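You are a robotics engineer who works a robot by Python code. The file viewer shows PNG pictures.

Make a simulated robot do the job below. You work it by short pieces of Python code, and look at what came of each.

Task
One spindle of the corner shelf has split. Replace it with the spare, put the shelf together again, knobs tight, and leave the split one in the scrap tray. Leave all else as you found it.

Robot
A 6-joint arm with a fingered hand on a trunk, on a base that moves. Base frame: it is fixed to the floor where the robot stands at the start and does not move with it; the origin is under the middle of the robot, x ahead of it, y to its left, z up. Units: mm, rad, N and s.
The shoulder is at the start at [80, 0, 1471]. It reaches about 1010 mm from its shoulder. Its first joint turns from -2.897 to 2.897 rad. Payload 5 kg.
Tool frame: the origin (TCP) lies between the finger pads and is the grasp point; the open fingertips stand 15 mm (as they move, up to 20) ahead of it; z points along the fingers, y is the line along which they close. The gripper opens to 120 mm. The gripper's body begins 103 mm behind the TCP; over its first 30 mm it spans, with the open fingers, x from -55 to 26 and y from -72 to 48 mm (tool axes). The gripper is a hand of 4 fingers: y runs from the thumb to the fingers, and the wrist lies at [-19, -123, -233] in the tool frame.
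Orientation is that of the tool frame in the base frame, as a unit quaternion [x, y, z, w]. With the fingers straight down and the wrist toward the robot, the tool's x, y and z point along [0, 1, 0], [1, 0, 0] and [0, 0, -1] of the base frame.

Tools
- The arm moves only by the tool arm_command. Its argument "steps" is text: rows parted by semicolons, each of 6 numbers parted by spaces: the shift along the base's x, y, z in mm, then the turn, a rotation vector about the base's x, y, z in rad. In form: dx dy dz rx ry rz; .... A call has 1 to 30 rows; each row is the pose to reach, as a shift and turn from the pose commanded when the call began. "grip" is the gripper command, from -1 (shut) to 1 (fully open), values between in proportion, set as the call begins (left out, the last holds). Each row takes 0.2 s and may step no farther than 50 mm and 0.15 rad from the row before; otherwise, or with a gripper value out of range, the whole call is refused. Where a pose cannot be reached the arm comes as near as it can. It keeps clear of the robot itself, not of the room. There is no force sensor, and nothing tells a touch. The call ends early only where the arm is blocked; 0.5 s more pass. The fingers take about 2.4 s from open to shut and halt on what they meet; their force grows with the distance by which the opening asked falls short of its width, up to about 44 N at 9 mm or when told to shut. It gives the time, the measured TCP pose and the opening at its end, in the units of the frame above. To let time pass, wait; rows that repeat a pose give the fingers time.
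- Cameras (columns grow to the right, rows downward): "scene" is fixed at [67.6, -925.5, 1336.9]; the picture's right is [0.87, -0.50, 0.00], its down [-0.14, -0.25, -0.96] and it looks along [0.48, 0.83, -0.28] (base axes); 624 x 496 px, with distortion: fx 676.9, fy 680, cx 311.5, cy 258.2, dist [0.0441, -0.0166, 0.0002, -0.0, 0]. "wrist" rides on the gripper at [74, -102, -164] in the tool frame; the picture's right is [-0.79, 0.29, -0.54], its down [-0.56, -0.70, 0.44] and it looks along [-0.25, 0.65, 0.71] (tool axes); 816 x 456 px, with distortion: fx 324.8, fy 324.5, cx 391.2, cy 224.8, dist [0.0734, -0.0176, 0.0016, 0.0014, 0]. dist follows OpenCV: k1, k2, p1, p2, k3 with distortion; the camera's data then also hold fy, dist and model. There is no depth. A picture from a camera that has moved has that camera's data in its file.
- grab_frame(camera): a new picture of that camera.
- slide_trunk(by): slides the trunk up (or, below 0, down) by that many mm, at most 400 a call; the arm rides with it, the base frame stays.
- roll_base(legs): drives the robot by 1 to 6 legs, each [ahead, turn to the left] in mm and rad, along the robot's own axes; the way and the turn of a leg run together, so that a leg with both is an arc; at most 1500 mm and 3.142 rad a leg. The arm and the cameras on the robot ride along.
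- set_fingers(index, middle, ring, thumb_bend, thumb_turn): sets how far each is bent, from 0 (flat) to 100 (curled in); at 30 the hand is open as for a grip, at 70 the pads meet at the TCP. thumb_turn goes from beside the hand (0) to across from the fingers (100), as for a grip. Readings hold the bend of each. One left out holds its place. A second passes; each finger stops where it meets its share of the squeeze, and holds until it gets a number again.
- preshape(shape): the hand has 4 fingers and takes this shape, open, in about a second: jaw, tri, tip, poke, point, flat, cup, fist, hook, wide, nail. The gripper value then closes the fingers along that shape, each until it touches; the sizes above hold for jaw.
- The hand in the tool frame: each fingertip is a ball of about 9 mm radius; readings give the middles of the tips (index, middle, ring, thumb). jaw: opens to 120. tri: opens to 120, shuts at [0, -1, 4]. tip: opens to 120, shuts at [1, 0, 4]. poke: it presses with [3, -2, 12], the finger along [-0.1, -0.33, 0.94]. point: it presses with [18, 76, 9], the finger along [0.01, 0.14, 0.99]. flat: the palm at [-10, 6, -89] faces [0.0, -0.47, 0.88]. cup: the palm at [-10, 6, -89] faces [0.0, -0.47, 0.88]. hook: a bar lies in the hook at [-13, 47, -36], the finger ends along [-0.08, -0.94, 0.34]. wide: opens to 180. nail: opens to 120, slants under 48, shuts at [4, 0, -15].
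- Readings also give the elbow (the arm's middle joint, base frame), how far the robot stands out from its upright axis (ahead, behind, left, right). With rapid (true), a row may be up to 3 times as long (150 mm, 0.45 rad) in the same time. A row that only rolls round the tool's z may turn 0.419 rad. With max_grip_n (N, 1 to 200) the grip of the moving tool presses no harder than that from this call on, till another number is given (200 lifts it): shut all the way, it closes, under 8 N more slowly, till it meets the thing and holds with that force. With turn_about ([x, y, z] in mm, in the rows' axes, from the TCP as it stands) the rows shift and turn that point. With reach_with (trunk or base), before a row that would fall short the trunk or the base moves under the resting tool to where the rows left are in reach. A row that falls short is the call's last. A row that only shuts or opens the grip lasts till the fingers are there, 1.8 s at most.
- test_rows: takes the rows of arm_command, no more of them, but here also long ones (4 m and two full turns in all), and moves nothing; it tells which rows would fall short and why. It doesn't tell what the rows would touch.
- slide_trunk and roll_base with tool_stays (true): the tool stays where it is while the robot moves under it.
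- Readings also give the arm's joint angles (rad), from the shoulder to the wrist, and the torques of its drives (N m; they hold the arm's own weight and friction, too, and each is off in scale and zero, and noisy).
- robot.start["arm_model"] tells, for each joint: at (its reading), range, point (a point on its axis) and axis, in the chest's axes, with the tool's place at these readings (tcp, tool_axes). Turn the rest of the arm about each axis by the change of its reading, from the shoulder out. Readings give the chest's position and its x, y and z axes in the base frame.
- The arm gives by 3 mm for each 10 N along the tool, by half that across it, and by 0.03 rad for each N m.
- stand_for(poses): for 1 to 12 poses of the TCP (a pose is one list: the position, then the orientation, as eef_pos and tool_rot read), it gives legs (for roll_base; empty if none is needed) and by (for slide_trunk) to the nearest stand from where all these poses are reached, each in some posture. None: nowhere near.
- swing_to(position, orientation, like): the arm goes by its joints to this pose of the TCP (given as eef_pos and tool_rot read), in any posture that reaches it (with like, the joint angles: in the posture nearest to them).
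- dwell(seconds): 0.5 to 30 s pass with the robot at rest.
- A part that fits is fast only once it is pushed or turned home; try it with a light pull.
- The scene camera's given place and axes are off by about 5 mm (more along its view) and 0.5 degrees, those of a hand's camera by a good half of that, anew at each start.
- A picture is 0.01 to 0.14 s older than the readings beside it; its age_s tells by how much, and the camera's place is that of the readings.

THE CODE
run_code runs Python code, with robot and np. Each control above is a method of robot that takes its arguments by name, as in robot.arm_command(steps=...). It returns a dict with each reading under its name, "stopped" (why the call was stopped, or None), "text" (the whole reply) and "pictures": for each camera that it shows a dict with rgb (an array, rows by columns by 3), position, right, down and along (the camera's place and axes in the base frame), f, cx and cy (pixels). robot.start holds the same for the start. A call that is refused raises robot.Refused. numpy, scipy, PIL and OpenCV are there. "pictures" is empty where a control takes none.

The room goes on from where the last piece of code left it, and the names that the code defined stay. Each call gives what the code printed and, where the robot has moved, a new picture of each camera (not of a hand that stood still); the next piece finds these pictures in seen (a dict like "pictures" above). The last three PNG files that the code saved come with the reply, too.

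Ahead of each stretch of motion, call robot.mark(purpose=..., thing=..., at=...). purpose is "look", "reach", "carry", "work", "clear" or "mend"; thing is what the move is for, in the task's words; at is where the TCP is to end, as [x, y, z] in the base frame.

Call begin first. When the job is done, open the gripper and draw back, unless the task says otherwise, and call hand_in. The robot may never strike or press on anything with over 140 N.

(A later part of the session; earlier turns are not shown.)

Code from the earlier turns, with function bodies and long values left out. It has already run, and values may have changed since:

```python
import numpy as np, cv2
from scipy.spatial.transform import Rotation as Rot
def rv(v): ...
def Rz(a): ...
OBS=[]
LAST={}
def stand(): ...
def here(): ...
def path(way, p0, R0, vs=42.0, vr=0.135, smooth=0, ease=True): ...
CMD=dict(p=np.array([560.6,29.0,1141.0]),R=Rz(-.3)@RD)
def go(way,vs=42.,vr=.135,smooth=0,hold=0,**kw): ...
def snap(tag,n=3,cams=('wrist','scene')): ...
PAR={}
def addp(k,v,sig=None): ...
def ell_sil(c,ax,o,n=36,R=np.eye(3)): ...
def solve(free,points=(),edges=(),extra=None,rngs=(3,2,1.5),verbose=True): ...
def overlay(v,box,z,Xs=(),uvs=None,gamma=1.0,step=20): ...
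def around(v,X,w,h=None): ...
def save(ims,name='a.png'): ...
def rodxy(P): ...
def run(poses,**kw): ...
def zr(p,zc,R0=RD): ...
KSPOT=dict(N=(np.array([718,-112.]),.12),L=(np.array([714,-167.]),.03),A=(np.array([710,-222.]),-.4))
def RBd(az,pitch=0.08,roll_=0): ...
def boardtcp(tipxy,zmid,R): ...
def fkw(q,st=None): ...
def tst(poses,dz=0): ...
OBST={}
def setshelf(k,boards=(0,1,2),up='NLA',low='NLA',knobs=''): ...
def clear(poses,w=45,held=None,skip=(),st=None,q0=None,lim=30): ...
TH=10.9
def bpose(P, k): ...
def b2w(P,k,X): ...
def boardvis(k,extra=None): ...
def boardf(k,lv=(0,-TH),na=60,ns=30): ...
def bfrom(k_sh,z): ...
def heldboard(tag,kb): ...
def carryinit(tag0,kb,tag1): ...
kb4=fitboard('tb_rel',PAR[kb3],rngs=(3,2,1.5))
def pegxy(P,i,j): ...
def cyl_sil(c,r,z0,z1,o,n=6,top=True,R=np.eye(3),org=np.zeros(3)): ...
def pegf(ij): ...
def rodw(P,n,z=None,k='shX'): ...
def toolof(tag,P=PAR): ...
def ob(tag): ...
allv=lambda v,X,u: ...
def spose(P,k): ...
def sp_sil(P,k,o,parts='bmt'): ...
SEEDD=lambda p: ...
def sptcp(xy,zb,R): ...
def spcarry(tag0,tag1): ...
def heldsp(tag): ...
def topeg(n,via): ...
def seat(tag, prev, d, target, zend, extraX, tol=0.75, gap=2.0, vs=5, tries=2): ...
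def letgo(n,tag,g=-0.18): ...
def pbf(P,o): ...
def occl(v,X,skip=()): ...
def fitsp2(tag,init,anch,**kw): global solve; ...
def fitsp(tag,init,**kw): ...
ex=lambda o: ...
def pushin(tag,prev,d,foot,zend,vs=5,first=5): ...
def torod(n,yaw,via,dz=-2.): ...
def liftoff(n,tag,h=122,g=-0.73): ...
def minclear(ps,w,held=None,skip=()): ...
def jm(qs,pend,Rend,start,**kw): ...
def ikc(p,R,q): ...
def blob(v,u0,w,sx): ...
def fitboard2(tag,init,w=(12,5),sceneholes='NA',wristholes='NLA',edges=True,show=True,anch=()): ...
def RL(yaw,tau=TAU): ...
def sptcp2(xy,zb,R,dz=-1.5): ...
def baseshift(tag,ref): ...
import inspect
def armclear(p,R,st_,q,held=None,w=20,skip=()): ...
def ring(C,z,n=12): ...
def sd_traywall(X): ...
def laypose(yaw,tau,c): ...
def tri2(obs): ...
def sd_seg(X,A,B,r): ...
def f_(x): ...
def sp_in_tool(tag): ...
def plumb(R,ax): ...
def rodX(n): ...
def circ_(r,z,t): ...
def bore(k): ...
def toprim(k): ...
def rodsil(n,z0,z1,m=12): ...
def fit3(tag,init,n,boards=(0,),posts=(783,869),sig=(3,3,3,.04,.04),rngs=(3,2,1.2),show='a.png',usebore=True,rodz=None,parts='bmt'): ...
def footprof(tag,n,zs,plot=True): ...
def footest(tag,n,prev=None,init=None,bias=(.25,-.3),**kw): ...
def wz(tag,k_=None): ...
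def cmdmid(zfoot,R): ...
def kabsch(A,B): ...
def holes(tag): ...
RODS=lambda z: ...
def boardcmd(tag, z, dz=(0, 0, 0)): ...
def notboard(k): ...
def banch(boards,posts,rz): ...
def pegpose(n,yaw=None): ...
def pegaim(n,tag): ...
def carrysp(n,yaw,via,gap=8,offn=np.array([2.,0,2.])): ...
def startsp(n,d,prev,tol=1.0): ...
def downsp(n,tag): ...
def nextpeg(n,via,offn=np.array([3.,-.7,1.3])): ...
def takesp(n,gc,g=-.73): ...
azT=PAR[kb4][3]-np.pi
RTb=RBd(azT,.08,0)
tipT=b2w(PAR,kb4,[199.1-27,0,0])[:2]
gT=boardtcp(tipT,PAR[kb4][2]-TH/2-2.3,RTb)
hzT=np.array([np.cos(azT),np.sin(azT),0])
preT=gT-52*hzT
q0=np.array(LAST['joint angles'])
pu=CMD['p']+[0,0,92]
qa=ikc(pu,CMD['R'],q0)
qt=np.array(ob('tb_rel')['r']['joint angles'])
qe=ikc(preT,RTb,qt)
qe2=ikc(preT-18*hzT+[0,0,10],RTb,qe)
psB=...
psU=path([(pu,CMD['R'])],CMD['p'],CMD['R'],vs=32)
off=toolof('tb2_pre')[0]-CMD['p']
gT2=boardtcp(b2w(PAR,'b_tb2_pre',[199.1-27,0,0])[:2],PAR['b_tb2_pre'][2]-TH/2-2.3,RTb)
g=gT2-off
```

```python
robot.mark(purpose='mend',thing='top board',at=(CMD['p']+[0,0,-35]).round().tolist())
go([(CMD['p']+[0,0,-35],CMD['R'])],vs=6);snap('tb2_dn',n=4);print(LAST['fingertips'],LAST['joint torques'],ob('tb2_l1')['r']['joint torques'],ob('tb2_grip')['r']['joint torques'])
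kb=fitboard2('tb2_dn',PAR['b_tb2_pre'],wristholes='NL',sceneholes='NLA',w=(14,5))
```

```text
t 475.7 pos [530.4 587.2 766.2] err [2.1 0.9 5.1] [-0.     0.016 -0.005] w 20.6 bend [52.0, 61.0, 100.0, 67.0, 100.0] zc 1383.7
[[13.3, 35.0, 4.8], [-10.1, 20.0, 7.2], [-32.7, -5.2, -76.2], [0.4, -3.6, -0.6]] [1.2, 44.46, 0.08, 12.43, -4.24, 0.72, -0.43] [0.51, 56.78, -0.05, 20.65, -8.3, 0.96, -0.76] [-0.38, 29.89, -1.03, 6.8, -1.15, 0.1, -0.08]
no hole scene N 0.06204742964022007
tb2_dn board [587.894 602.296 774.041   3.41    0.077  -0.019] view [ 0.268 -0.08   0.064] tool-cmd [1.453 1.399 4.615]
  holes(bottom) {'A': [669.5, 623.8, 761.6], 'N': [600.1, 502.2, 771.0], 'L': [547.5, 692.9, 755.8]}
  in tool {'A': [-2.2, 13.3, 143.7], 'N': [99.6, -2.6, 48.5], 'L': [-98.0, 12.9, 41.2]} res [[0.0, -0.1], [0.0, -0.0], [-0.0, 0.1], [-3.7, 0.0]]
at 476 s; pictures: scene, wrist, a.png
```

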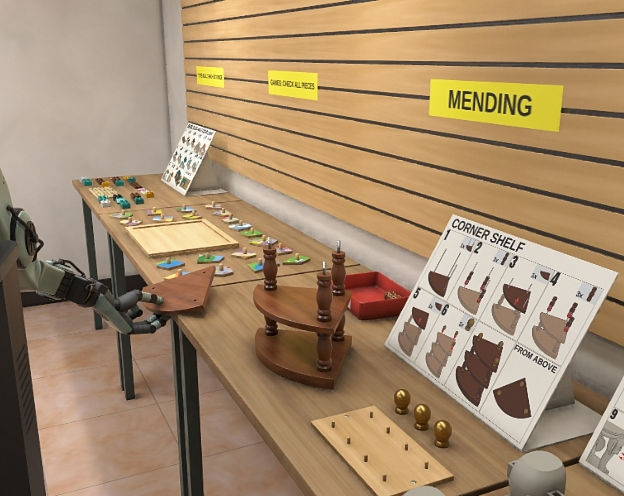

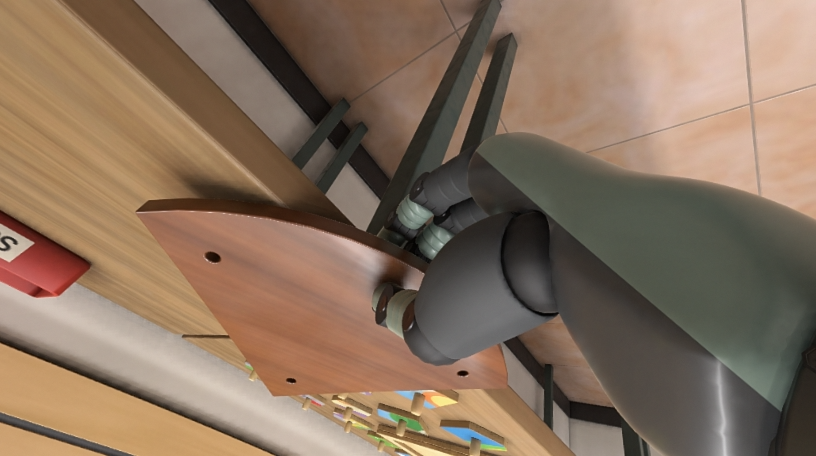

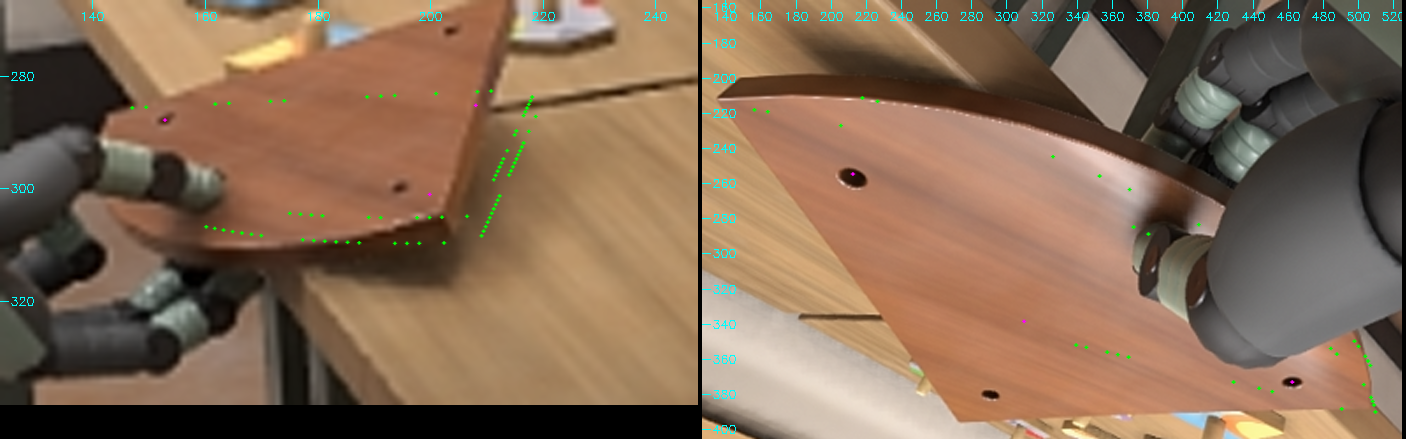

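```python
def fitholes(tag,init,W,S):
    k_='b_'+tag;addp(k_,init,[30,30,30,.3,.5,.5]);pts=[]
    for c,D in(('wrist',W),('scene',S)):
        for n,u in D.items(): pts.append(((tag,c),lambda P,n=n:b2w(P,k_,np.r_[rodxy(P)[n],0]),np.array(u,float),.5))
    solve([k_],pts);print(holes(tag),'com',b2w(PAR,k_,[119.5,0,-TH/2]));return k_
kb=fitholes('tb2_dn',PAR['b_tb2_pre']+[0,0,15,0,0,.3],dict(N=(212,257),A=(290.5,380),L=(462.5,373)),dict(N=(194.6,299.6),A=(203.7,271.7),L=(152.9,287.5)))
for t in('tb2_grip','tb2_l1','tb2_dn','tb_rel','tb_down','mb2_grip'):
    p1,R1=toolof(t);T=p1+np.array(ob(t)['r']['fingertips'])@R1.T;print(t,[(np.round(x,1).tolist(),round(501.5+.087*x[1]-x[0],1)) for x in T[[0,1,3]]])
```

```text
b_tb2_dn [581.17  602.08  781.867   3.356   0.111   0.348] +- [0.607 0.28  0.253 0.005 0.003 0.005]
pt rms 0.1645994045624062 []
[[590.799 501.788 777.461]
 [552.542 695.242 755.95 ]
 [662.415 620.218 800.495]] com [582.652 601.788 776.607]
tb2_grip [([539.7, 578.2, 730.6], np.float64(12.1)), ([531.9, 599.2, 751.7], np.float64(21.7)), ([531.6, 586.8, 778.0], np.float64(21.0))]
tb2_l1 [([539.1, 577.6, 735.8], np.float64(12.7)), ([534.1, 600.2, 775.8], np.float64(19.6)), ([528.9, 584.1, 796.1], np.float64(23.4))]
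tb2_dn [([539.7, 576.5, 731.1], np.float64(12.0)), ([535.6, 599.6, 746.3], np.float64(18.1)), ([529.1, 587.1, 769.3], np.float64(23.5))]
tb_rel [([539.5, 579.5, 737.0], np.float64(12.5)), ([534.3, 601.0, 737.8], np.float64(19.5)), ([530.3, 586.2, 795.6], np.float64(22.2))]
tb_down [([538.7, 576.3, 755.5], np.float64(13.0)), ([531.1, 601.4, 755.0], np.float64(22.7)), ([532.5, 587.3, 779.8], np.float64(20.1))]
mb2_grip [([516.8, 338.3, 753.7], np.float64(14.1)), ([511.8, 360.6, 751.8], np.float64(21.1)), ([511.2, 349.9, 782.7], np.float64(20.7))]
at 476 s; pictures: none, as the robot has not moved
```

```python
run([(CMD['p'],CMD['R'])],grip=-.25);snap('tb2_op',n=4);print(LAST['fingertips'],LAST['joint torques'])
kb=fitboard2('tb2_op',PAR['b_tb2_pre']+[-2,0,0,-.02,0,0],wristholes='NL',sceneholes='NLA',w=(14,5));print('com',b2w(PAR,kb,[119.5,0,-TH/2]))
```

```text
t 478.6 pos [530.5 585.2 763.1] err [ 2.2 -1.1  2. ] [ 0.003  0.005 -0.001] w 46.0 bend [54.0, 55.0, 95.0, 54.0, 100.0] zc 1383.2
[[11.1, 33.1, 4.3], [-11.5, 31.8, 4.9], [-32.9, -7.9, -66.4], [0.2, -33.5, 3.7]] [-0.56, 28.85, -0.15, 7.0, -1.23, -0.16, -0.18]
tb2_op board [588.054 602.458 770.31    3.35   -0.001   0.003] view [ 0.129 -0.311 -0.622] tool-cmd [ 1.995 -0.571  0.719]
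  holes(bottom) {'A': [670.8, 620.0, 759.7], 'N': [594.3, 502.4, 759.2], 'L': [553.2, 696.5, 759.5]}
  in tool {'A': [0.3, 13.2, 144.1], 'N': [96.2, 5.4, 42.0], 'L': [-102.1, 6.5, 48.3]} res [[-0.1, -0.3], [-0.6, 0.1], [0.0, 0.3], [-2.1, 1.4], [0.4, -0.0]]
com [587.579 602.364 764.859]
at 479 s; pictures: scene, wrist, a.png
```

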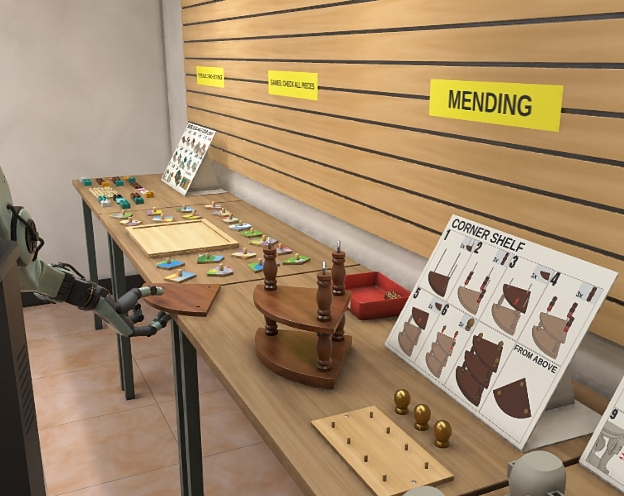

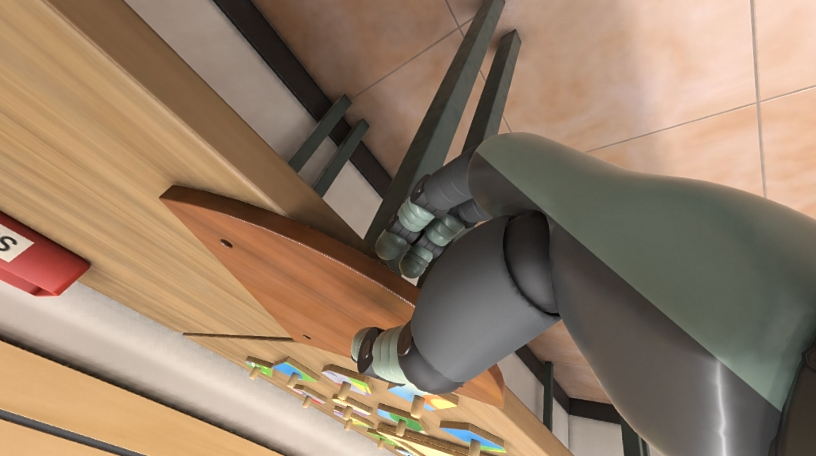

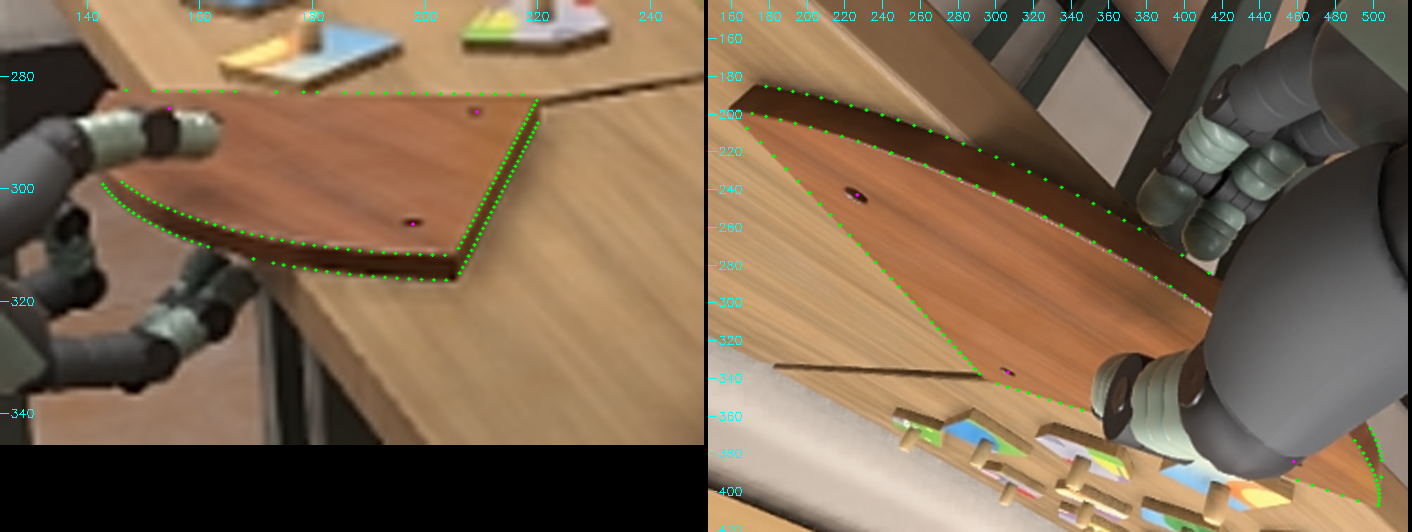

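```python
p1,R1=toolof('tb2_op');Rn=Rz(-.03)@CMD['R'];sh=-3.2*hzT-4.0*CMD['R'][:,0];sh[2]=.3
run([(CMD['p']+sh,Rn)]);p1,R1=here();T=p1+np.array(LAST['fingertips'])@R1.T;print([round(501.5+.087*x[1]-x[0],1) for x in T[[0,1,3]]])
run([(CMD['p'],CMD['R'])],grip=-.97);snap('tb2_grip2');print(LAST['fingertips'],LAST['joint torques'])
kb=fitboard2('tb2_grip2',PAR['b_tb2_op'],wristholes='NL',sceneholes='NA')
```

```text
t 479.3 pos [527.3 588.9 762.7] err [ 3.  -0.5  1.3] [ 0.003  0.004 -0.004] w 44.9 bend [55.0, 55.0, 95.0, 55.0, 100.0] zc 1383.8
[np.float64(15.7), np.float64(21.8), np.float64(24.0)]
t 481.2 pos [525.8 588.6 763.4] err [ 1.5 -0.8  2. ] [ 0.004  0.007 -0.005] w 6.7 bend [69.0, 70.0, 97.0, 66.0, 100.0] zc 1382.6
[[11.7, 9.2, 4.8], [-11.7, 9.3, 3.5], [-33.2, -7.8, -67.8], [-0.1, -15.3, 2.8]] [-1.01, 29.83, 0.3, 6.74, -1.33, -0.25, -0.3]
tb2_grip2 board [587.577 602.33  770.262   3.355  -0.002   0.003] view [ 0.505 -0.543 -0.862] tool-cmd [ 1.388 -0.516  0.947]
  holes(bottom) {'A': [670.3, 620.3, 759.6], 'N': [594.3, 502.3, 759.1], 'L': [552.3, 696.2, 759.5]}
  in tool {'A': [-0.8, 13.8, 147.4], 'N': [98.9, 6.5, 49.0], 'L': [-99.5, 6.9, 47.9]} res [[-0.1, -0.3], [-0.1, -0.0], [0.1, 0.4], [0.1, 0.0]]
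at 481 s; pictures: scene, wrist, a.png
```

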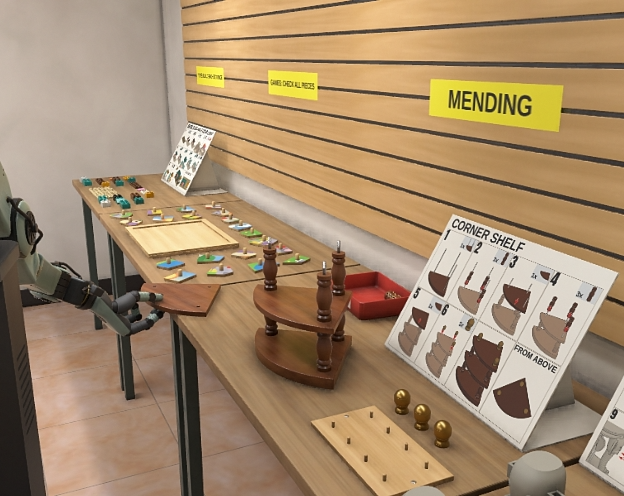

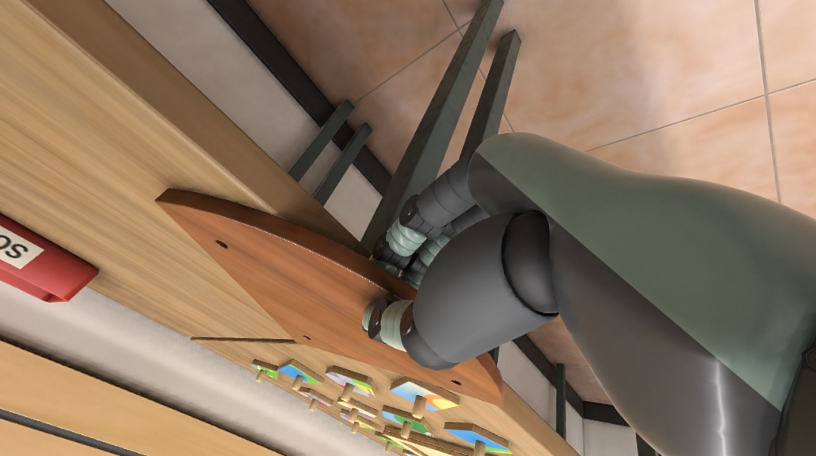

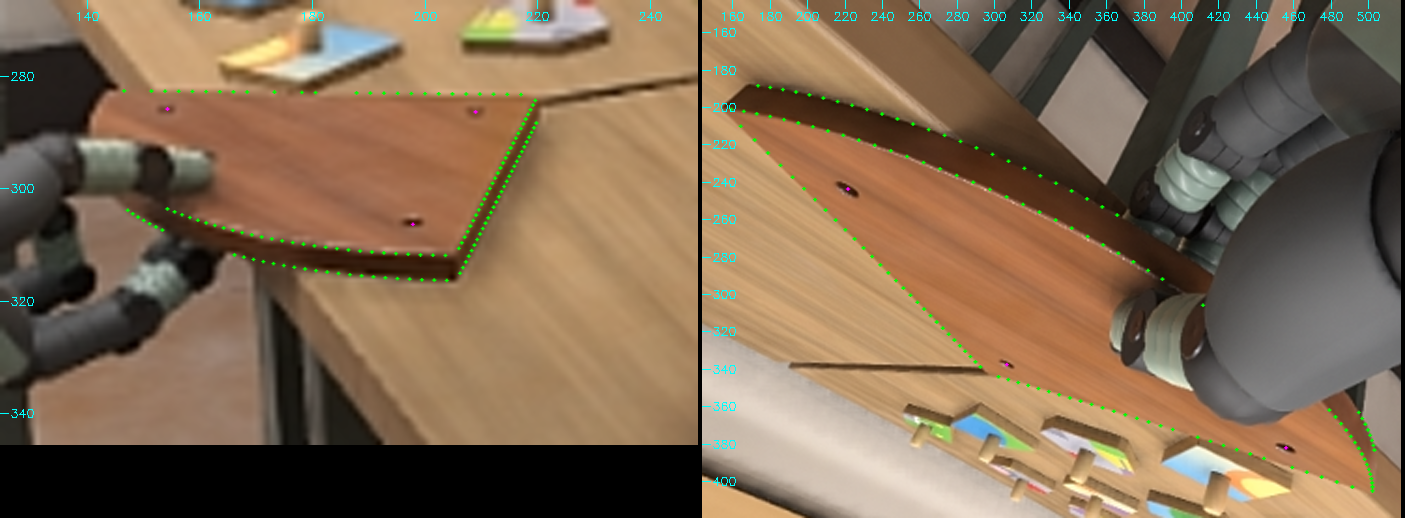

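```python
robot.mark(purpose='carry',thing='top board',at=[612,148,969])
go([(CMD['p']+[0,0,25],CMD['R'])],vs=9);snap('tb2_l2',n=4);print(LAST['fingertips'])
kb=fitboard2('tb2_l2',carryinit('tb2_grip2','b_tb2_grip2','tb2_l2'),wristholes='NL',sceneholes='NA')
```

```text
t 482.5 pos [526.7 589.1 788.8] err [ 2.4 -0.3  2.4] [ 0.003  0.004 -0.004] w 3.4 bend [69.0, 70.0, 100.0, 67.0, 100.0] zc 1382.6
[[11.4, 9.4, 4.5], [-10.7, 10.0, 3.8], [-33.1, -5.1, -78.4], [0.3, -14.0, 3.0]]
tb2_l2 board [590.26  604.708 796.324   3.37   -0.012   0.057] view [ 1.099 -0.419  0.062] tool-cmd [3.334 0.471 2.171]
  holes(bottom) {'A': [673.1, 624.1, 790.3], 'N': [599.1, 505.1, 783.4], 'L': [554.1, 698.3, 785.8]}
  in tool {'A': [-3.4, 9.5, 149.2], 'N': [97.8, 8.7, 51.9], 'L': [-100.5, 6.9, 48.0]} res [[0.0, 0.6], [-0.7, 0.4], [0.7, -0.4], [-0.5, 0.4]]
at 482 s; pictures: scene, wrist, a.png
```

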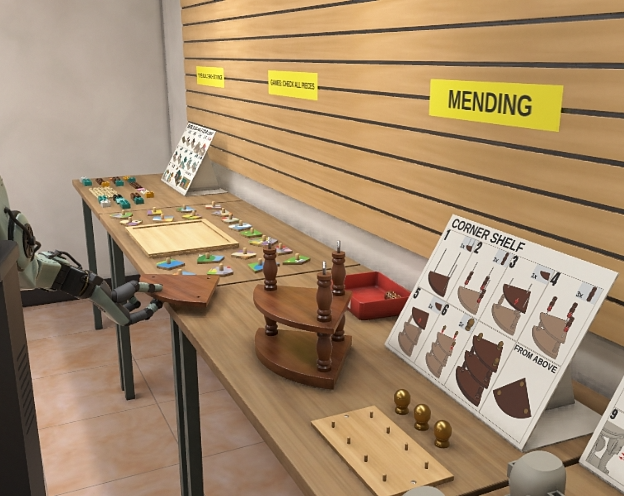

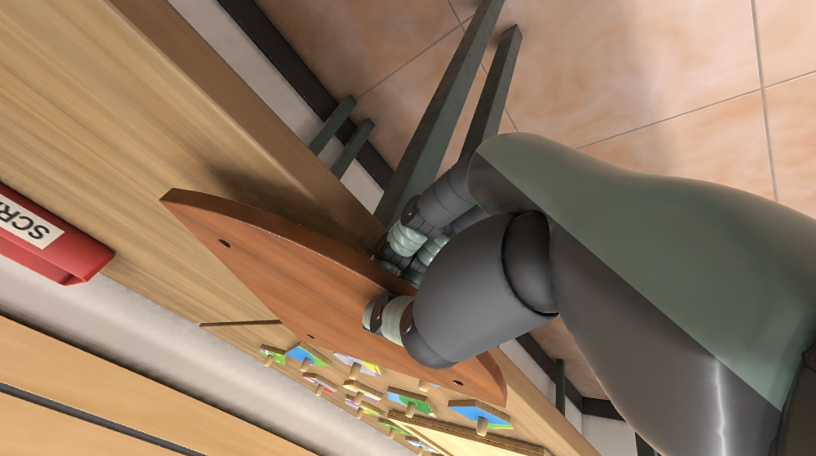

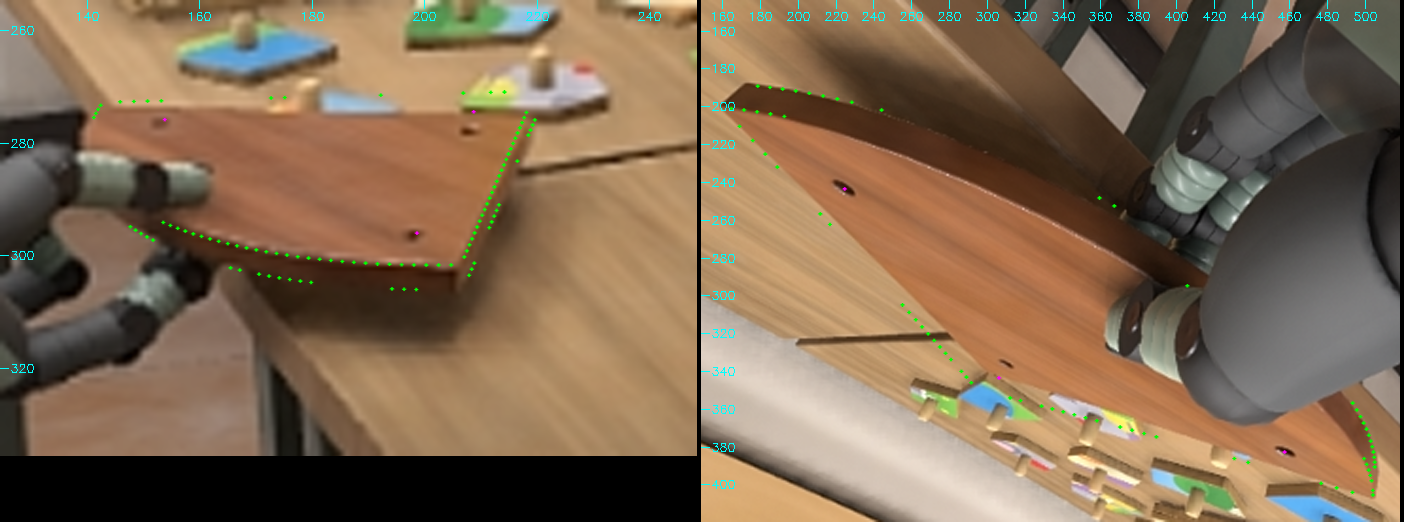

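```python
kb=fitboard2('tb2_l2',carryinit('tb2_grip2','b_tb2_grip2','tb2_l2')+[0,0,0,.01,0,-.01],wristholes='NLA',sceneholes='N',w=(5,3),show=False)
assert abs(PAR[kb][5])<.035 and abs(PAR[kb][4])<.04
p,R=boardcmd('tb2_l2',989.3+13);print(p,Rot.from_matrix(R@RBd(.036).T).as_rotvec())
Hb=heldboard('tb2_l2','b_tb2_l2');wv=Rot.from_matrix(R@CMD['R'].T).as_rotvec()
ps=path([(CMD['p']+[-5,-10,70],CMD['R']),(np.array([555,420,1025.]),rv(.4*wv)@CMD['R']),(p+[-8,40,24],R),(p,R)],CMD['p'],CMD['R'],vs=34,smooth=60)
Q=clear(ps,5,held=Hb,lim=40);print(Q[-1],tst(ps));assert minclear(ps,5,Hb)>6
run(ps);snap('tb2_ov',n=4);print(LAST['fingertips'])
AT=banch((0,1),(783,966),None)
kb=fitboard2('tb2_ov',carryinit('tb2_l2','b_tb2_l2','tb2_ov'),wristholes='NL',sceneholes='NA',anch=AT);print(RODS(989.3)-holes('tb2_ov'))
```

```text
tb2_l2 board [588.055 604.459 794.228   3.374  -0.012  -0.009] view [-0.278 -0.271 -0.925] tool-cmd [1.957 0.619 1.183]
  holes(bottom) {'A': [670.3, 624.1, 782.6], 'N': [596.6, 504.7, 782.3], 'L': [550.8, 697.7, 784.6]}
  in tool {'A': [-3.3, 16.2, 147.2], 'N': [98.1, 8.8, 50.5], 'L': [-100.2, 6.9, 46.1]} res [[-0.0, -0.3], [0.0, 0.0], [-0.4, 0.2], [0.0, 0.2]]
[ 609.722  146.989 1004.857] [-0.012 -0.009 -0.02 ]
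rows 19 bad 0 margin [1.96 1.01 0.33 1.81 0.65 0.17] min|q6| 0.93 maxdq 0.19
{'table': (25, 0, [11, 18, -2]), 'sh_rodA': (19, 18, [-20, 12, 157]), 'sh_upA': (36, 18, [-20, 12, 157]), 'sh_rodN': (20, 18, [115, 5, 64]), 'sh_upN': (36, 18, [115, 5, 64]), 'sh_rodL': (19, 18, [-118, 2, 59]), 'sh_upL': (35, 18, [-118, 2, 59])}
[ 0.905 -0.14   0.     2.221 -0.311 -1.112 -2.836] every row is in reach
t 486.7 pos [ 612.7  148.1 1006.9] err [3.  1.1 2. ] [ 0.006 -0.004  0.003] w 3.3 bend [69.0, 70.0, 100.0, 67.0, 100.0] zc 1382.6
[[11.4, 9.4, 4.5], [-10.7, 10.0, 3.8], [-33.1, -5.1, -78.4], [0.3, -14.0, 3.0]]
tb2_ov board [ 676.574  151.046 1013.703    3.183    0.002   -0.   ] view [-0.148 -0.206 -0.195] tool-cmd [3.241 1.393 1.608]
  holes(bottom) {'A': [761.1, 154.6, 1002.8], 'N': [666.1, 51.3, 1003.0], 'L': [657.8, 249.5, 1002.6]}
  in tool {'A': [-3.5, 16.5, 147.3], 'N': [98.0, 8.6, 50.8], 'L': [-100.3, 7.1, 46.2]} res [[-0.2, -0.3], [-0.1, 0.0], [-0.0, 0.1], [0.2, -0.3]]
[[ -2.03   -1.194 -13.691]
 [ -0.939  -1.151 -13.327]
 [ -1.463  -1.719 -13.471]]
at 487 s; pictures: scene, wrist, a.png
```

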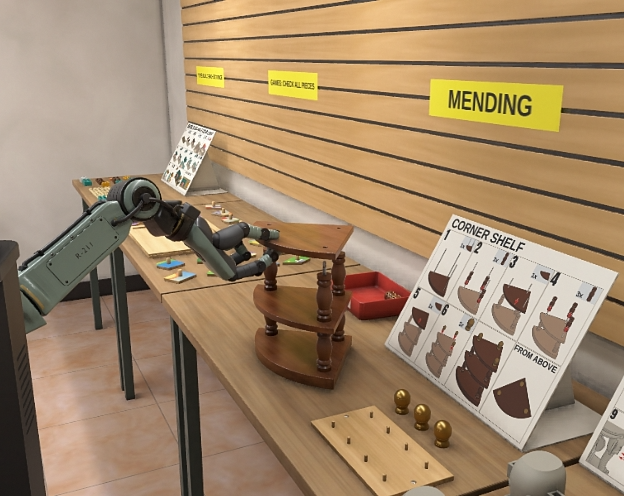

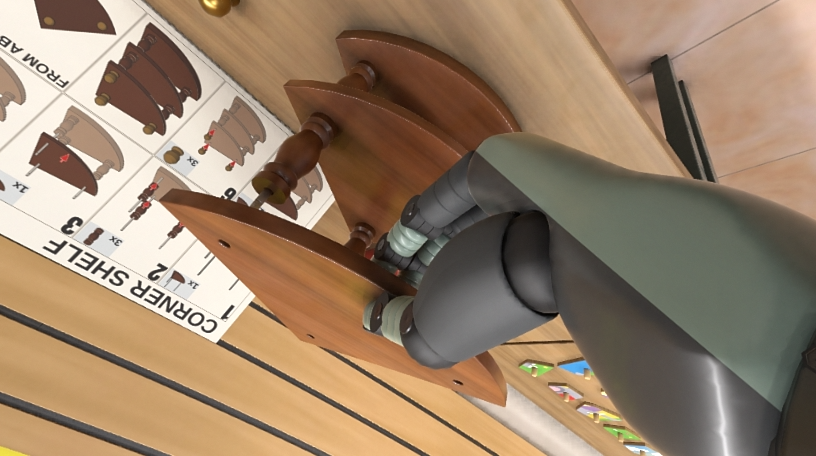

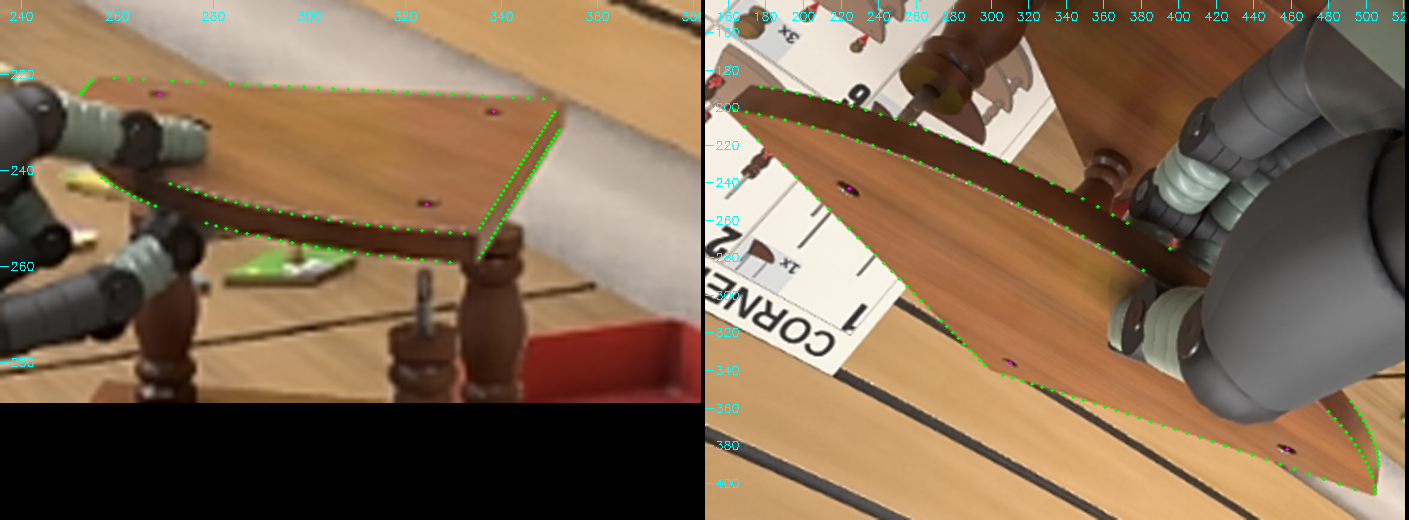

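```python
p,R=boardcmd('tb2_ov',989.3+3.);R=rv(.6*Rot.from_matrix(R@CMD['R'].T).as_rotvec())@CMD['R'];print(p-CMD['p'])
go([(p,R)],vs=5,vr=.02);snap('tb2_c0',n=5)
kb=fitboard2('tb2_c0',carryinit('tb2_ov','b_tb2_ov','tb2_c0'),wristholes='NL',sceneholes='NLA',w=(6,3),anch=AT);print(RODS(989.3)-holes('tb2_c0'))
```

```text
[ -1.496  -0.909 -10.527]
t 487.8 pos [612.6 146.9 995.4] err [4.4 0.8 1.1] [ 0.006 -0.001  0.007] w 3.3 bend [69.0, 70.0, 100.0, 67.0, 100.0] zc 1382.6
tb2_c0 board [ 674.532  149.154 1002.582    3.181    0.002   -0.002] view [-0.905 -0.537  0.29 ] tool-cmd [2.952 0.359 1.011]
  holes(bottom) {'A': [759.1, 152.5, 991.5], 'N': [663.8, 49.4, 991.9], 'L': [656.0, 247.7, 991.5]}
  in tool {'A': [-3.4, 16.5, 147.1], 'N': [97.9, 8.4, 50.4], 'L': [-100.4, 7.2, 46.1]} res [[-0.1, -0.2], [-0.0, 0.1], [0.2, 0.3], [-0.1, 0.0], [0.3, 0.3]]
[[ 0.257  0.676 -2.604]
 [ 0.891  0.7   -2.213]
 [ 0.587  0.371 -2.227]]
at 488 s; pictures: scene, wrist, a.png
```

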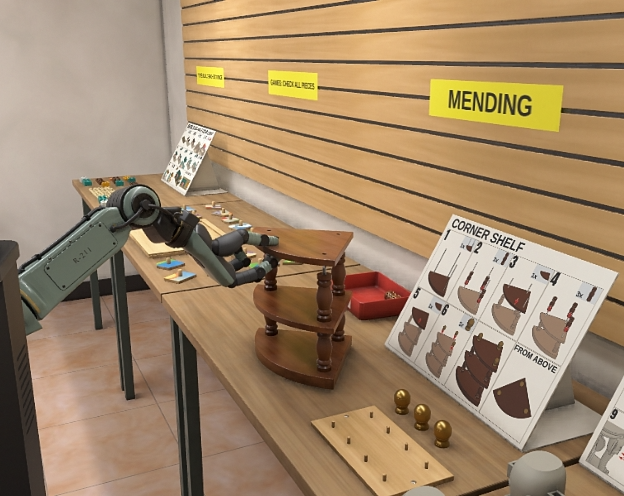

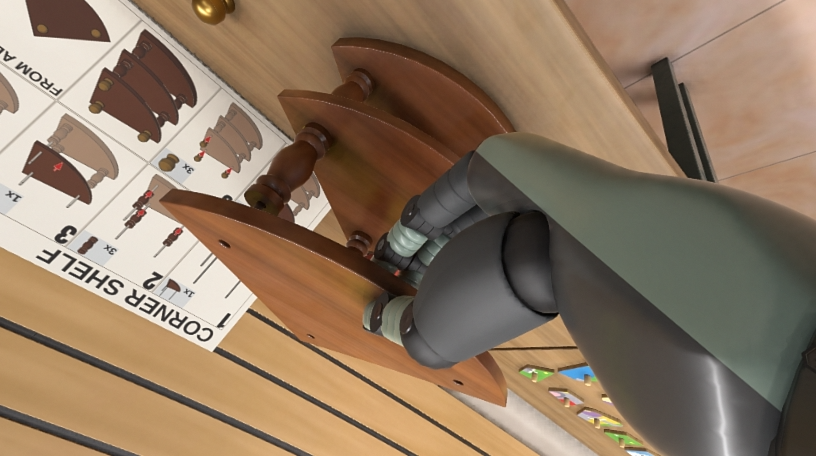

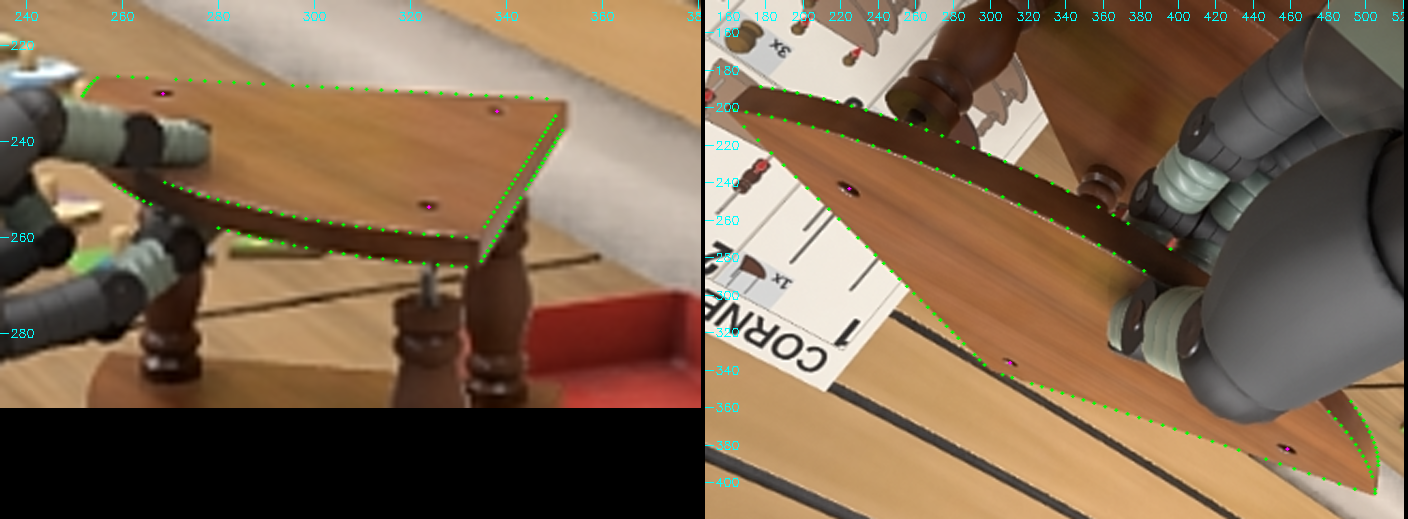

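```python
robot.mark(purpose='work',thing='top board',at=[612,148,969])
run(path([(CMD['p']+[.3,.3,-7.3],CMD['R'])],CMD['p'],CMD['R'],vs=2.6,ease=False));snap('tb2_i0',n=4)
kb=fitboard2('tb2_i0',carryinit('tb2_c0','b_tb2_c0','tb2_i0'),wristholes='NL',sceneholes='NLA',w=(8,4),anch=AT);e=RODS(989.3)-holes('tb2_i0');print(e,LAST['fingertips'])
assert e[:,2].min()>3 and np.abs(e[:,:2]).max()<2.2
run(path([(CMD['p']+[e[:,0].mean()*.6,e[:,1].mean()*.6,965.6-holes('tb2_i0')[:,2].mean()-.3],CMD['R'])],CMD['p'],CMD['R'],vs=4,ease=False));snap('tb2_d',n=3)
kb=fitboard2('tb2_d',bfrom('shX',976.6),wristholes='',sceneholes='',anch=AT);print(RODS(965.6)-holes('tb2_d'))
```

```text
t 488.7 pos [610.9 146.2 989. ] err [ 2.4 -0.2  2. ] [ 0.005 -0.002  0.008] w 3.3 bend [69.0, 70.0, 100.0, 67.0, 100.0] zc 1382.6
tb2_i0 board [674.631 149.435 995.632   3.182   0.001  -0.001] view [0.236 0.086 0.128] tool-cmd [2.624 0.463 1.351]
  holes(bottom) {'A': [759.2, 152.8, 984.6], 'N': [664.0, 49.7, 984.9], 'L': [656.0, 247.9, 984.6]}
  in tool {'A': [-3.4, 16.7, 147.2], 'N': [98.0, 8.6, 50.5], 'L': [-100.3, 7.2, 46.2]} res [[-0.1, -0.3], [-0.1, 0.0], [0.2, 0.4], [0.0, 0.1], [0.1, -0.1]]
[[0.1   0.391 4.437]
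 [0.838 0.419 4.662]
 [0.483 0.036 4.676]] [[11.4, 9.4, 4.5], [-10.7, 10.0, 3.8], [-33.1, -5.1, -78.4], [0.3, -14.0, 3.0]]
t 490.1 pos [612.  146.4 969.2] err [ 3.2 -0.1  1.6] [ 0.004 -0.001  0.005] w 3.3 bend [69.0, 70.0, 100.0, 67.0, 100.0] zc 1382.6
tb2_d board [675.075 149.005 976.653   3.188  -0.002   0.004] view [-0.542 -0.102  0.207] tool-cmd [2.769 0.603 1.43 ]
  holes(bottom) {'A': [759.6, 152.9, 966.1], 'N': [665.1, 49.3, 965.5], 'L': [655.9, 247.4, 965.9]}
  in tool {'A': [-3.3, 15.9, 147.3], 'N': [98.8, 8.7, 51.3], 'L': [-99.5, 6.5, 45.7]} res []
[[-1.027  0.847  0.123]
 [ 0.962  0.93  -0.319]
 [ 0.009 -0.106 -0.475]]
at 490 s; pictures: scene, wrist, a.png
```

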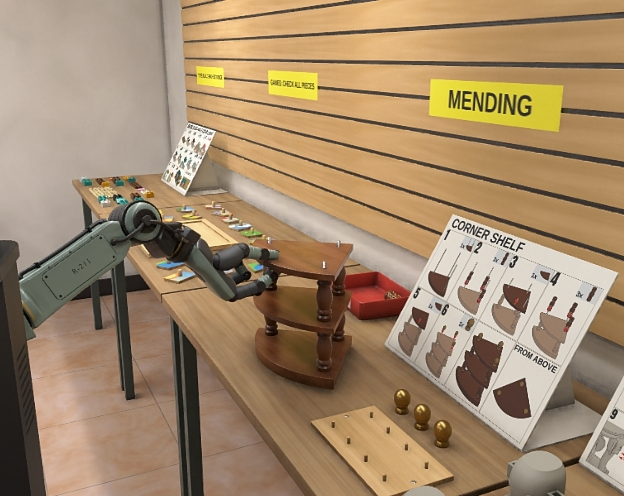

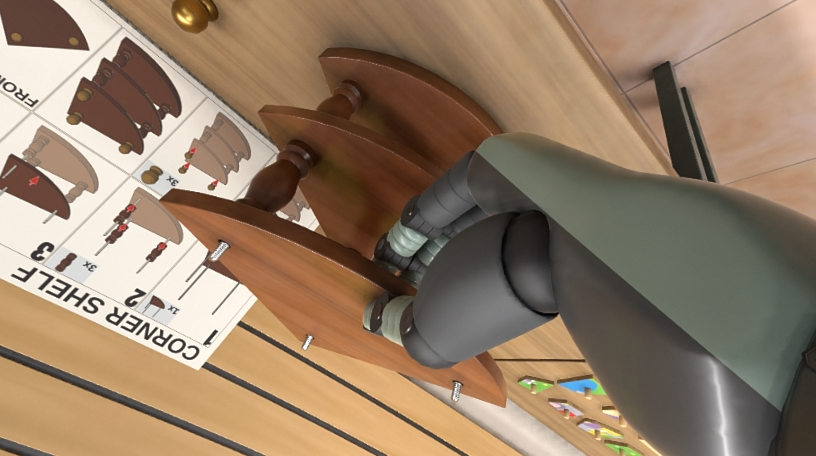

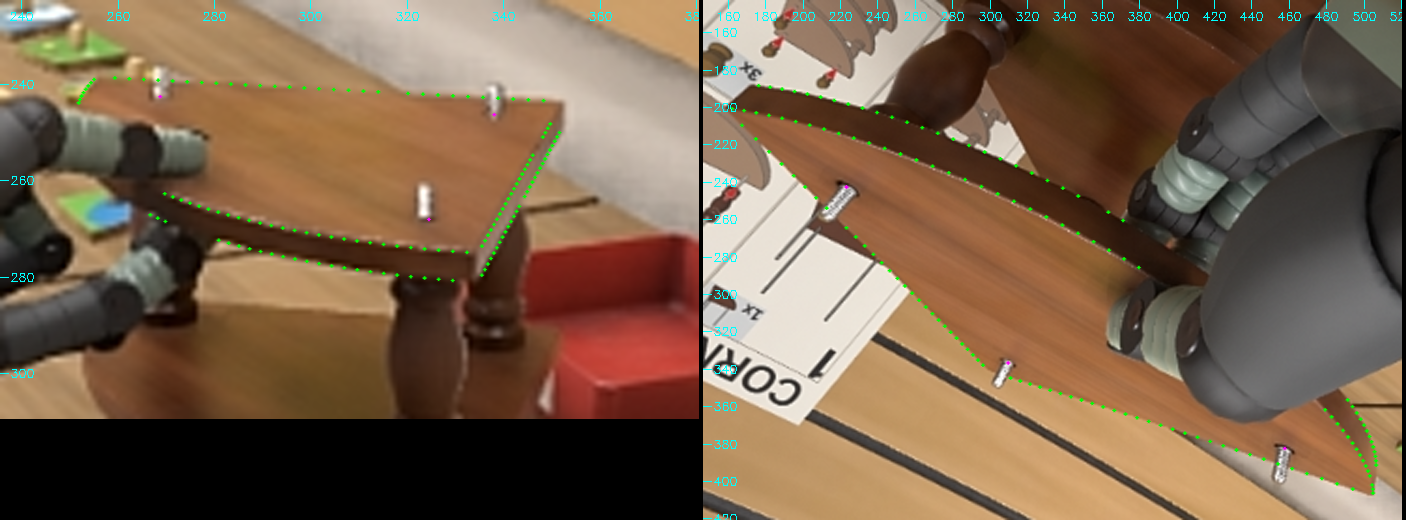

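```python
for o in OBS:
    t=o['tag']
    if t.startswith('k') and 'wrist' in o:
        p,R=toolof(t);r=o['r'];T=np.array(r['fingertips'])[[0,1,3]]
        print(t,p.round(1),'yaw %.2f'%np.arctan2(R[1,1],R[0,1]),'w',r['width'],T.round().astype(int).tolist(),'zc',r['chest position'][2],'tq',r['joint torques'][-1])
```

```text
kN_open [ 653.5   63.7 1003.3] yaw -1.62 w 53.0 [[12, 36, 5], [-12, 35, 5], [0, -36, 2]] zc 1558.8 tq -0.04
kN_grip [ 653.2   63.4 1002.9] yaw -1.62 w 16.6 [[12, 16, 6], [-12, 18, 4], [0, -20, 3]] zc 1558.1 tq 0.04
kN_t1 [ 653.4   65.  1003.5] yaw -1.12 w 15.4 [[12, 16, 5], [-10, 17, 5], [1, -20, 4]] zc 1558.1 tq 0.18
kN_t2 [ 652.3   60.4 1006.3] yaw 1.67 w 15.6 [[7, 14, 5], [-15, 18, 4], [-2, -20, 2]] zc 1557.6 tq -0.15
kN_o2 [ 655.7   64.9 1003.6] yaw -1.65 w 50.8 [[11, 35, 4], [-11, 34, 5], [0, -36, 4]] zc 1558.3 tq -0.05
kN_t3 [ 655.1   55.3 1007.9] yaw 1.67 w 10.2 [[10, -1, -1], [-13, 19, 5], [4, -13, 2]] zc 1556.1 tq -0.04
kN_o3 [ 663.2   59.8 1004.3] yaw 1.68 w 57.4 [[11, 37, 5], [-11, 39, 5], [-1, -38, 4]] zc 1558.1 tq -0.01
kN_o4 [ 663.2   52.5 1006.1] yaw -1.66 w 43.7 [[11, 31, 4], [-11, 31, 6], [0, -32, 4]] zc 1558.1 tq -0.04
kN_t4 [ 664.    48.4 1006.3] yaw 1.67 w 21.4 [[12, 18, 4], [-11, 19, 4], [0, -20, 3]] zc 1558.7 tq -0.02
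kN_l4 [ 666.    49.3 1009.2] yaw 1.67 w 21.5 [[12, 18, 4], [-12, 19, 4], [0, -20, 3]] zc 1559.6 tq -0.04
kN_o5 [ 665.1   52.  1006.6] yaw -1.66 w 46.3 [[12, 32, 6], [-12, 32, 4], [1, -32, 3]] zc 1558.2 tq 0.01
kN_t5 [ 665.5   49.5 1008.2] yaw 1.78 w 21.0 [[11, 17, 4], [-12, 20, 5], [0, -20, 3]] zc 1557.5 tq 0.1
kN_o6 [ 663.4   52.2 1006.3] yaw -1.70 w 45.6 [[12, 31, 5], [-11, 32, 6], [0, -32, 4]] zc 1558.0 tq 0.06
kN_t6 [ 665.9   48.3 1008. ] yaw 1.78 w 20.9 [[11, 18, 4], [-11, 19, 5], [-1, -20, 4]] zc 1559.2 tq -0.04
kN_o7 [ 663.7   50.8 1006.1] yaw -1.71 w 45.3 [[11, 31, 4], [-11, 32, 5], [0, -32, 3]] zc 1559.3 tq -0.13
kN_t7 [ 665.    48.1 1010.7] yaw 1.78 w 22.0 [[12, 18, 4], [-11, 18, 4], [-1, -19, 3]] zc 1559.3 tq 0.07
kN_off [ 672.5   21.7 1056.3] yaw 0.90 w 22.0 [[12, 20, 4], [-11, 18, 4], [0, -19, 3]] zc 1536.3 tq -0.04
kN_over [ 718.3 -110.6  800.3] yaw 0.12 w 22.0 [[11, 19, 4], [-11, 18, 4], [0, -19, 3]] zc 1537.3 tq -0.02
kN_down [ 719.7 -111.4  787. ] yaw 0.12 w 22.0 [[11, 19, 4], [-11, 18, 4], [0, -19, 3]] zc 1537.3 tq -0.01
kN_rel [ 719.1 -111.1  787. ] yaw 0.12 w 49.1 [[12, 33, 4], [-11, 33, 4], [-1, -34, 3]] zc 1537.3 tq -0.06
kL_o1 [ 656.2  246.8 1004.3] yaw -1.33 w 49.3 [[11, 33, 5], [-11, 33, 4], [-1, -34, 3]] zc 1536.7 tq -0.13
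kL_t1 [ 656.9  247.7 1004.8] yaw 2.07 w 18.8 [[12, 16, 5], [-12, 17, 4], [1, -20, 3]] zc 1536.9 tq -0.16
kL_o2 [ 656.4  249.3 1005.1] yaw -1.33 w 45.4 [[11, 32, 5], [-11, 30, 4], [0, -33, 4]] zc 1536.0 tq 0.07
kL_t2 [ 656.6  246.2 1005.7] yaw 2.03 w 20.5 [[11, 19, 4], [-12, 20, 4], [0, -20, 3]] zc 1536.9 tq -0.1
kL_o3 [ 655.6  249.  1005.3] yaw -1.33 w 45.5 [[12, 31, 5], [-12, 32, 4], [0, -33, 3]] zc 1535.3 tq 0.09
kL_t3 [ 658.   246.8 1007. ] yaw 2.03 w 19.5 [[10, 19, 6], [-11, 18, 5], [0, -20, 4]] zc 1535.2 tq 0.02
kL_o4 [ 656.7  248.7 1006.9] yaw -1.33 w 45.3 [[12, 32, 5], [-11, 32, 5], [0, -33, 4]] zc 1535.3 tq -0.08
kL_t4 [ 657.4  247.2 1007.4] yaw 2.03 w 20.1 [[11, 19, 5], [-11, 19, 4], [0, -20, 4]] zc 1535.2 tq -0.2
kL_o5 [ 656.4  249.5 1006.8] yaw -1.33 w 46.4 [[11, 32, 5], [-11, 32, 5], [0, -33, 3]] zc 1535.3 tq -0.02
kL_t5 [ 656.5  247.4 1007.4] yaw 2.03 w 20.7 [[10, 18, 4], [-12, 18, 4], [-1, -21, 3]] zc 1536.2 tq -0.14
kL_o6 [ 656.9  248.8 1007.1] yaw -1.33 w 45.1 [[11, 31, 5], [-12, 32, 5], [0, -33, 3]] zc 1536.2 tq -0.01
kL_t6 [ 658.6  246.9 1010.1] yaw 2.03 w 21.5 [[11, 18, 4], [-12, 19, 4], [0, -19, 3]] zc 1537.1 tq -0.04
kL_down [ 714.5 -166.9  787.7] yaw 0.03 w 22.5 [[12, 18, 4], [-12, 18, 4], [0, -19, 3]] zc 1537.3 tq -0.01
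kL_rel [ 714.4 -166.   786.1] yaw 0.03 w 47.5 [[12, 33, 4], [-13, 33, 4], [0, -34, 3]] zc 1537.2 tq 0.02
kA_o1 [ 762.2  154.3 1004.6] yaw -2.00 w 46.2 [[12, 33, 4], [-13, 33, 4], [1, -34, 4]] zc 1537.2 tq -0.1
kA_t1 [ 759.7  150.8 1004.9] yaw 1.90 w 19.6 [[12, 17, 4], [-12, 18, 4], [-1, -19, 3]] zc 1536.1 tq -0.11
kA_o2 [ 759.   154.2 1004.2] yaw -2.02 w 44.8 [[11, 32, 4], [-11, 31, 5], [0, -34, 4]] zc 1536.2 tq -0.15
kA_t2 [ 761.   152.1 1005.4] yaw 1.90 w 21.1 [[11, 19, 6], [-12, 20, 4], [0, -20, 3]] zc 1536.1 tq -0.01
kA_o3 [ 759.8  153.9 1006.1] yaw -2.02 w 43.2 [[11, 32, 6], [-12, 31, 5], [0, -33, 4]] zc 1536.2 tq -0.07
kA_t3 [ 760.6  151.6 1007.1] yaw 1.90 w 22.1 [[11, 19, 4], [-11, 19, 4], [0, -20, 2]] zc 1536.8 tq -0.01
kA_o4 [ 759.   152.9 1006.2] yaw -2.02 w 45.9 [[12, 31, 6], [-11, 30, 5], [0, -33, 3]] zc 1536.9 tq -0.07
kA_t4 [ 760.   151.6 1007.8] yaw 1.90 w 20.4 [[11, 18, 5], [-11, 18, 5], [-1, -20, 3]] zc 1535.4 tq -0.09
kA_o5 [ 758.3  154.  1006.3] yaw -2.02 w 45.4 [[10, 30, 5], [-11, 32, 5], [0, -33, 2]] zc 1535.5 tq -0.01
kA_t5 [ 760.7  151.8 1010.2] yaw 1.90 w 22.0 [[12, 18, 5], [-12, 18, 4], [-1, -20, 3]] zc 1536.8 tq -0.06
kA_down [ 710.8 -222.   786.6] yaw -0.40 w 21.9 [[12, 18, 5], [-12, 18, 4], [-1, -20, 3]] zc 1536.9 tq 0.01
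kA_rel [ 710.2 -220.4  786. ] yaw -0.40 w 45.1 [[11, 32, 5], [-12, 31, 4], [0, -33, 4]] zc 1536.9 tq -0.09
at 490 s; pictures: none, as the robot has not moved
```

```python
st=stand();print(st)
for zc in (1440,1460,1480,1500,1510,1520,1540):
    print(zc,{n:zr(np.r_[rodw(PAR,n)[:2],1005],zc) for n in 'ANL'},'hi',{n:zr(np.r_[rodw(PAR,n)[:2],1026],zc) for n in 'ANL'},'spots',{n:zr(np.r_[KSPOT[n][0],786],zc) for n in 'NL'})
save([overlay(('kN_off','wrist'),(330,240,450,360),4),overlay(('kN_off','scene'),around(('kN_off','scene'),toolof('kN_off')[0],48,48),10,step=10),overlay(('kN_over','scene'),around(('kN_over','scene'),toolof('kN_over')[0],60,60),8,step=10)])
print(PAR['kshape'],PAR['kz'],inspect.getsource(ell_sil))
```

```text
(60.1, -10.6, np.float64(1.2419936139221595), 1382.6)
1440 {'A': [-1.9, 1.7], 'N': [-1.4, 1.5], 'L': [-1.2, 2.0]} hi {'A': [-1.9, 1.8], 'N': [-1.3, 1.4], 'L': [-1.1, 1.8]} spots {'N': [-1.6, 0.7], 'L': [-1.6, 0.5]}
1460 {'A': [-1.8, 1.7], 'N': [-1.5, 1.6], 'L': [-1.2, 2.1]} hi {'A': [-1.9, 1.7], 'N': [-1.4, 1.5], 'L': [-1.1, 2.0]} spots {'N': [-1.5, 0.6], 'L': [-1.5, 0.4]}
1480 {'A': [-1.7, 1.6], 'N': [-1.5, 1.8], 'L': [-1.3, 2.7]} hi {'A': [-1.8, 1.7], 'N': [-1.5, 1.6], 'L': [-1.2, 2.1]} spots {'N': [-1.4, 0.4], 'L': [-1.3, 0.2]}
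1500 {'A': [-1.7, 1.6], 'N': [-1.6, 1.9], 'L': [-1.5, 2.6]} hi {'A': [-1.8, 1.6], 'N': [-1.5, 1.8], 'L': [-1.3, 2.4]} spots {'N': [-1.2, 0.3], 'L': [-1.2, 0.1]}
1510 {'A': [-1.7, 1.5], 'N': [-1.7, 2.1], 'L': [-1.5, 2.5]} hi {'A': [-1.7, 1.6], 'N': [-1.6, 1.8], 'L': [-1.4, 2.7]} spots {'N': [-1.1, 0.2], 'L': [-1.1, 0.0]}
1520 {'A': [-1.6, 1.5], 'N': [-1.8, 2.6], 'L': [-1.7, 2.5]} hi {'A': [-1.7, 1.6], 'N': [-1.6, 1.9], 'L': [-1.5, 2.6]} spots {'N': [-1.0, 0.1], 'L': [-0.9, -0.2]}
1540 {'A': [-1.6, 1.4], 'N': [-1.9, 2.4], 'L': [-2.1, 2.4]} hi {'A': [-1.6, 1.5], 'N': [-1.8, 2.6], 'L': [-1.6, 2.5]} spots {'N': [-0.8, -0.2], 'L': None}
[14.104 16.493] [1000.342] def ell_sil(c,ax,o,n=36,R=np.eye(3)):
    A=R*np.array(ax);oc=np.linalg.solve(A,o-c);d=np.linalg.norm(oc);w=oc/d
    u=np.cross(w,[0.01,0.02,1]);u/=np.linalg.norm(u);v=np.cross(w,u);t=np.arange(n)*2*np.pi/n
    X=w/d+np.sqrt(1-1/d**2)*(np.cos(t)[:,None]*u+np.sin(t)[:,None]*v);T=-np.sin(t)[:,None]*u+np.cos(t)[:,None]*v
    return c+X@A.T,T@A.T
at 490 s; pictures: a.png
```

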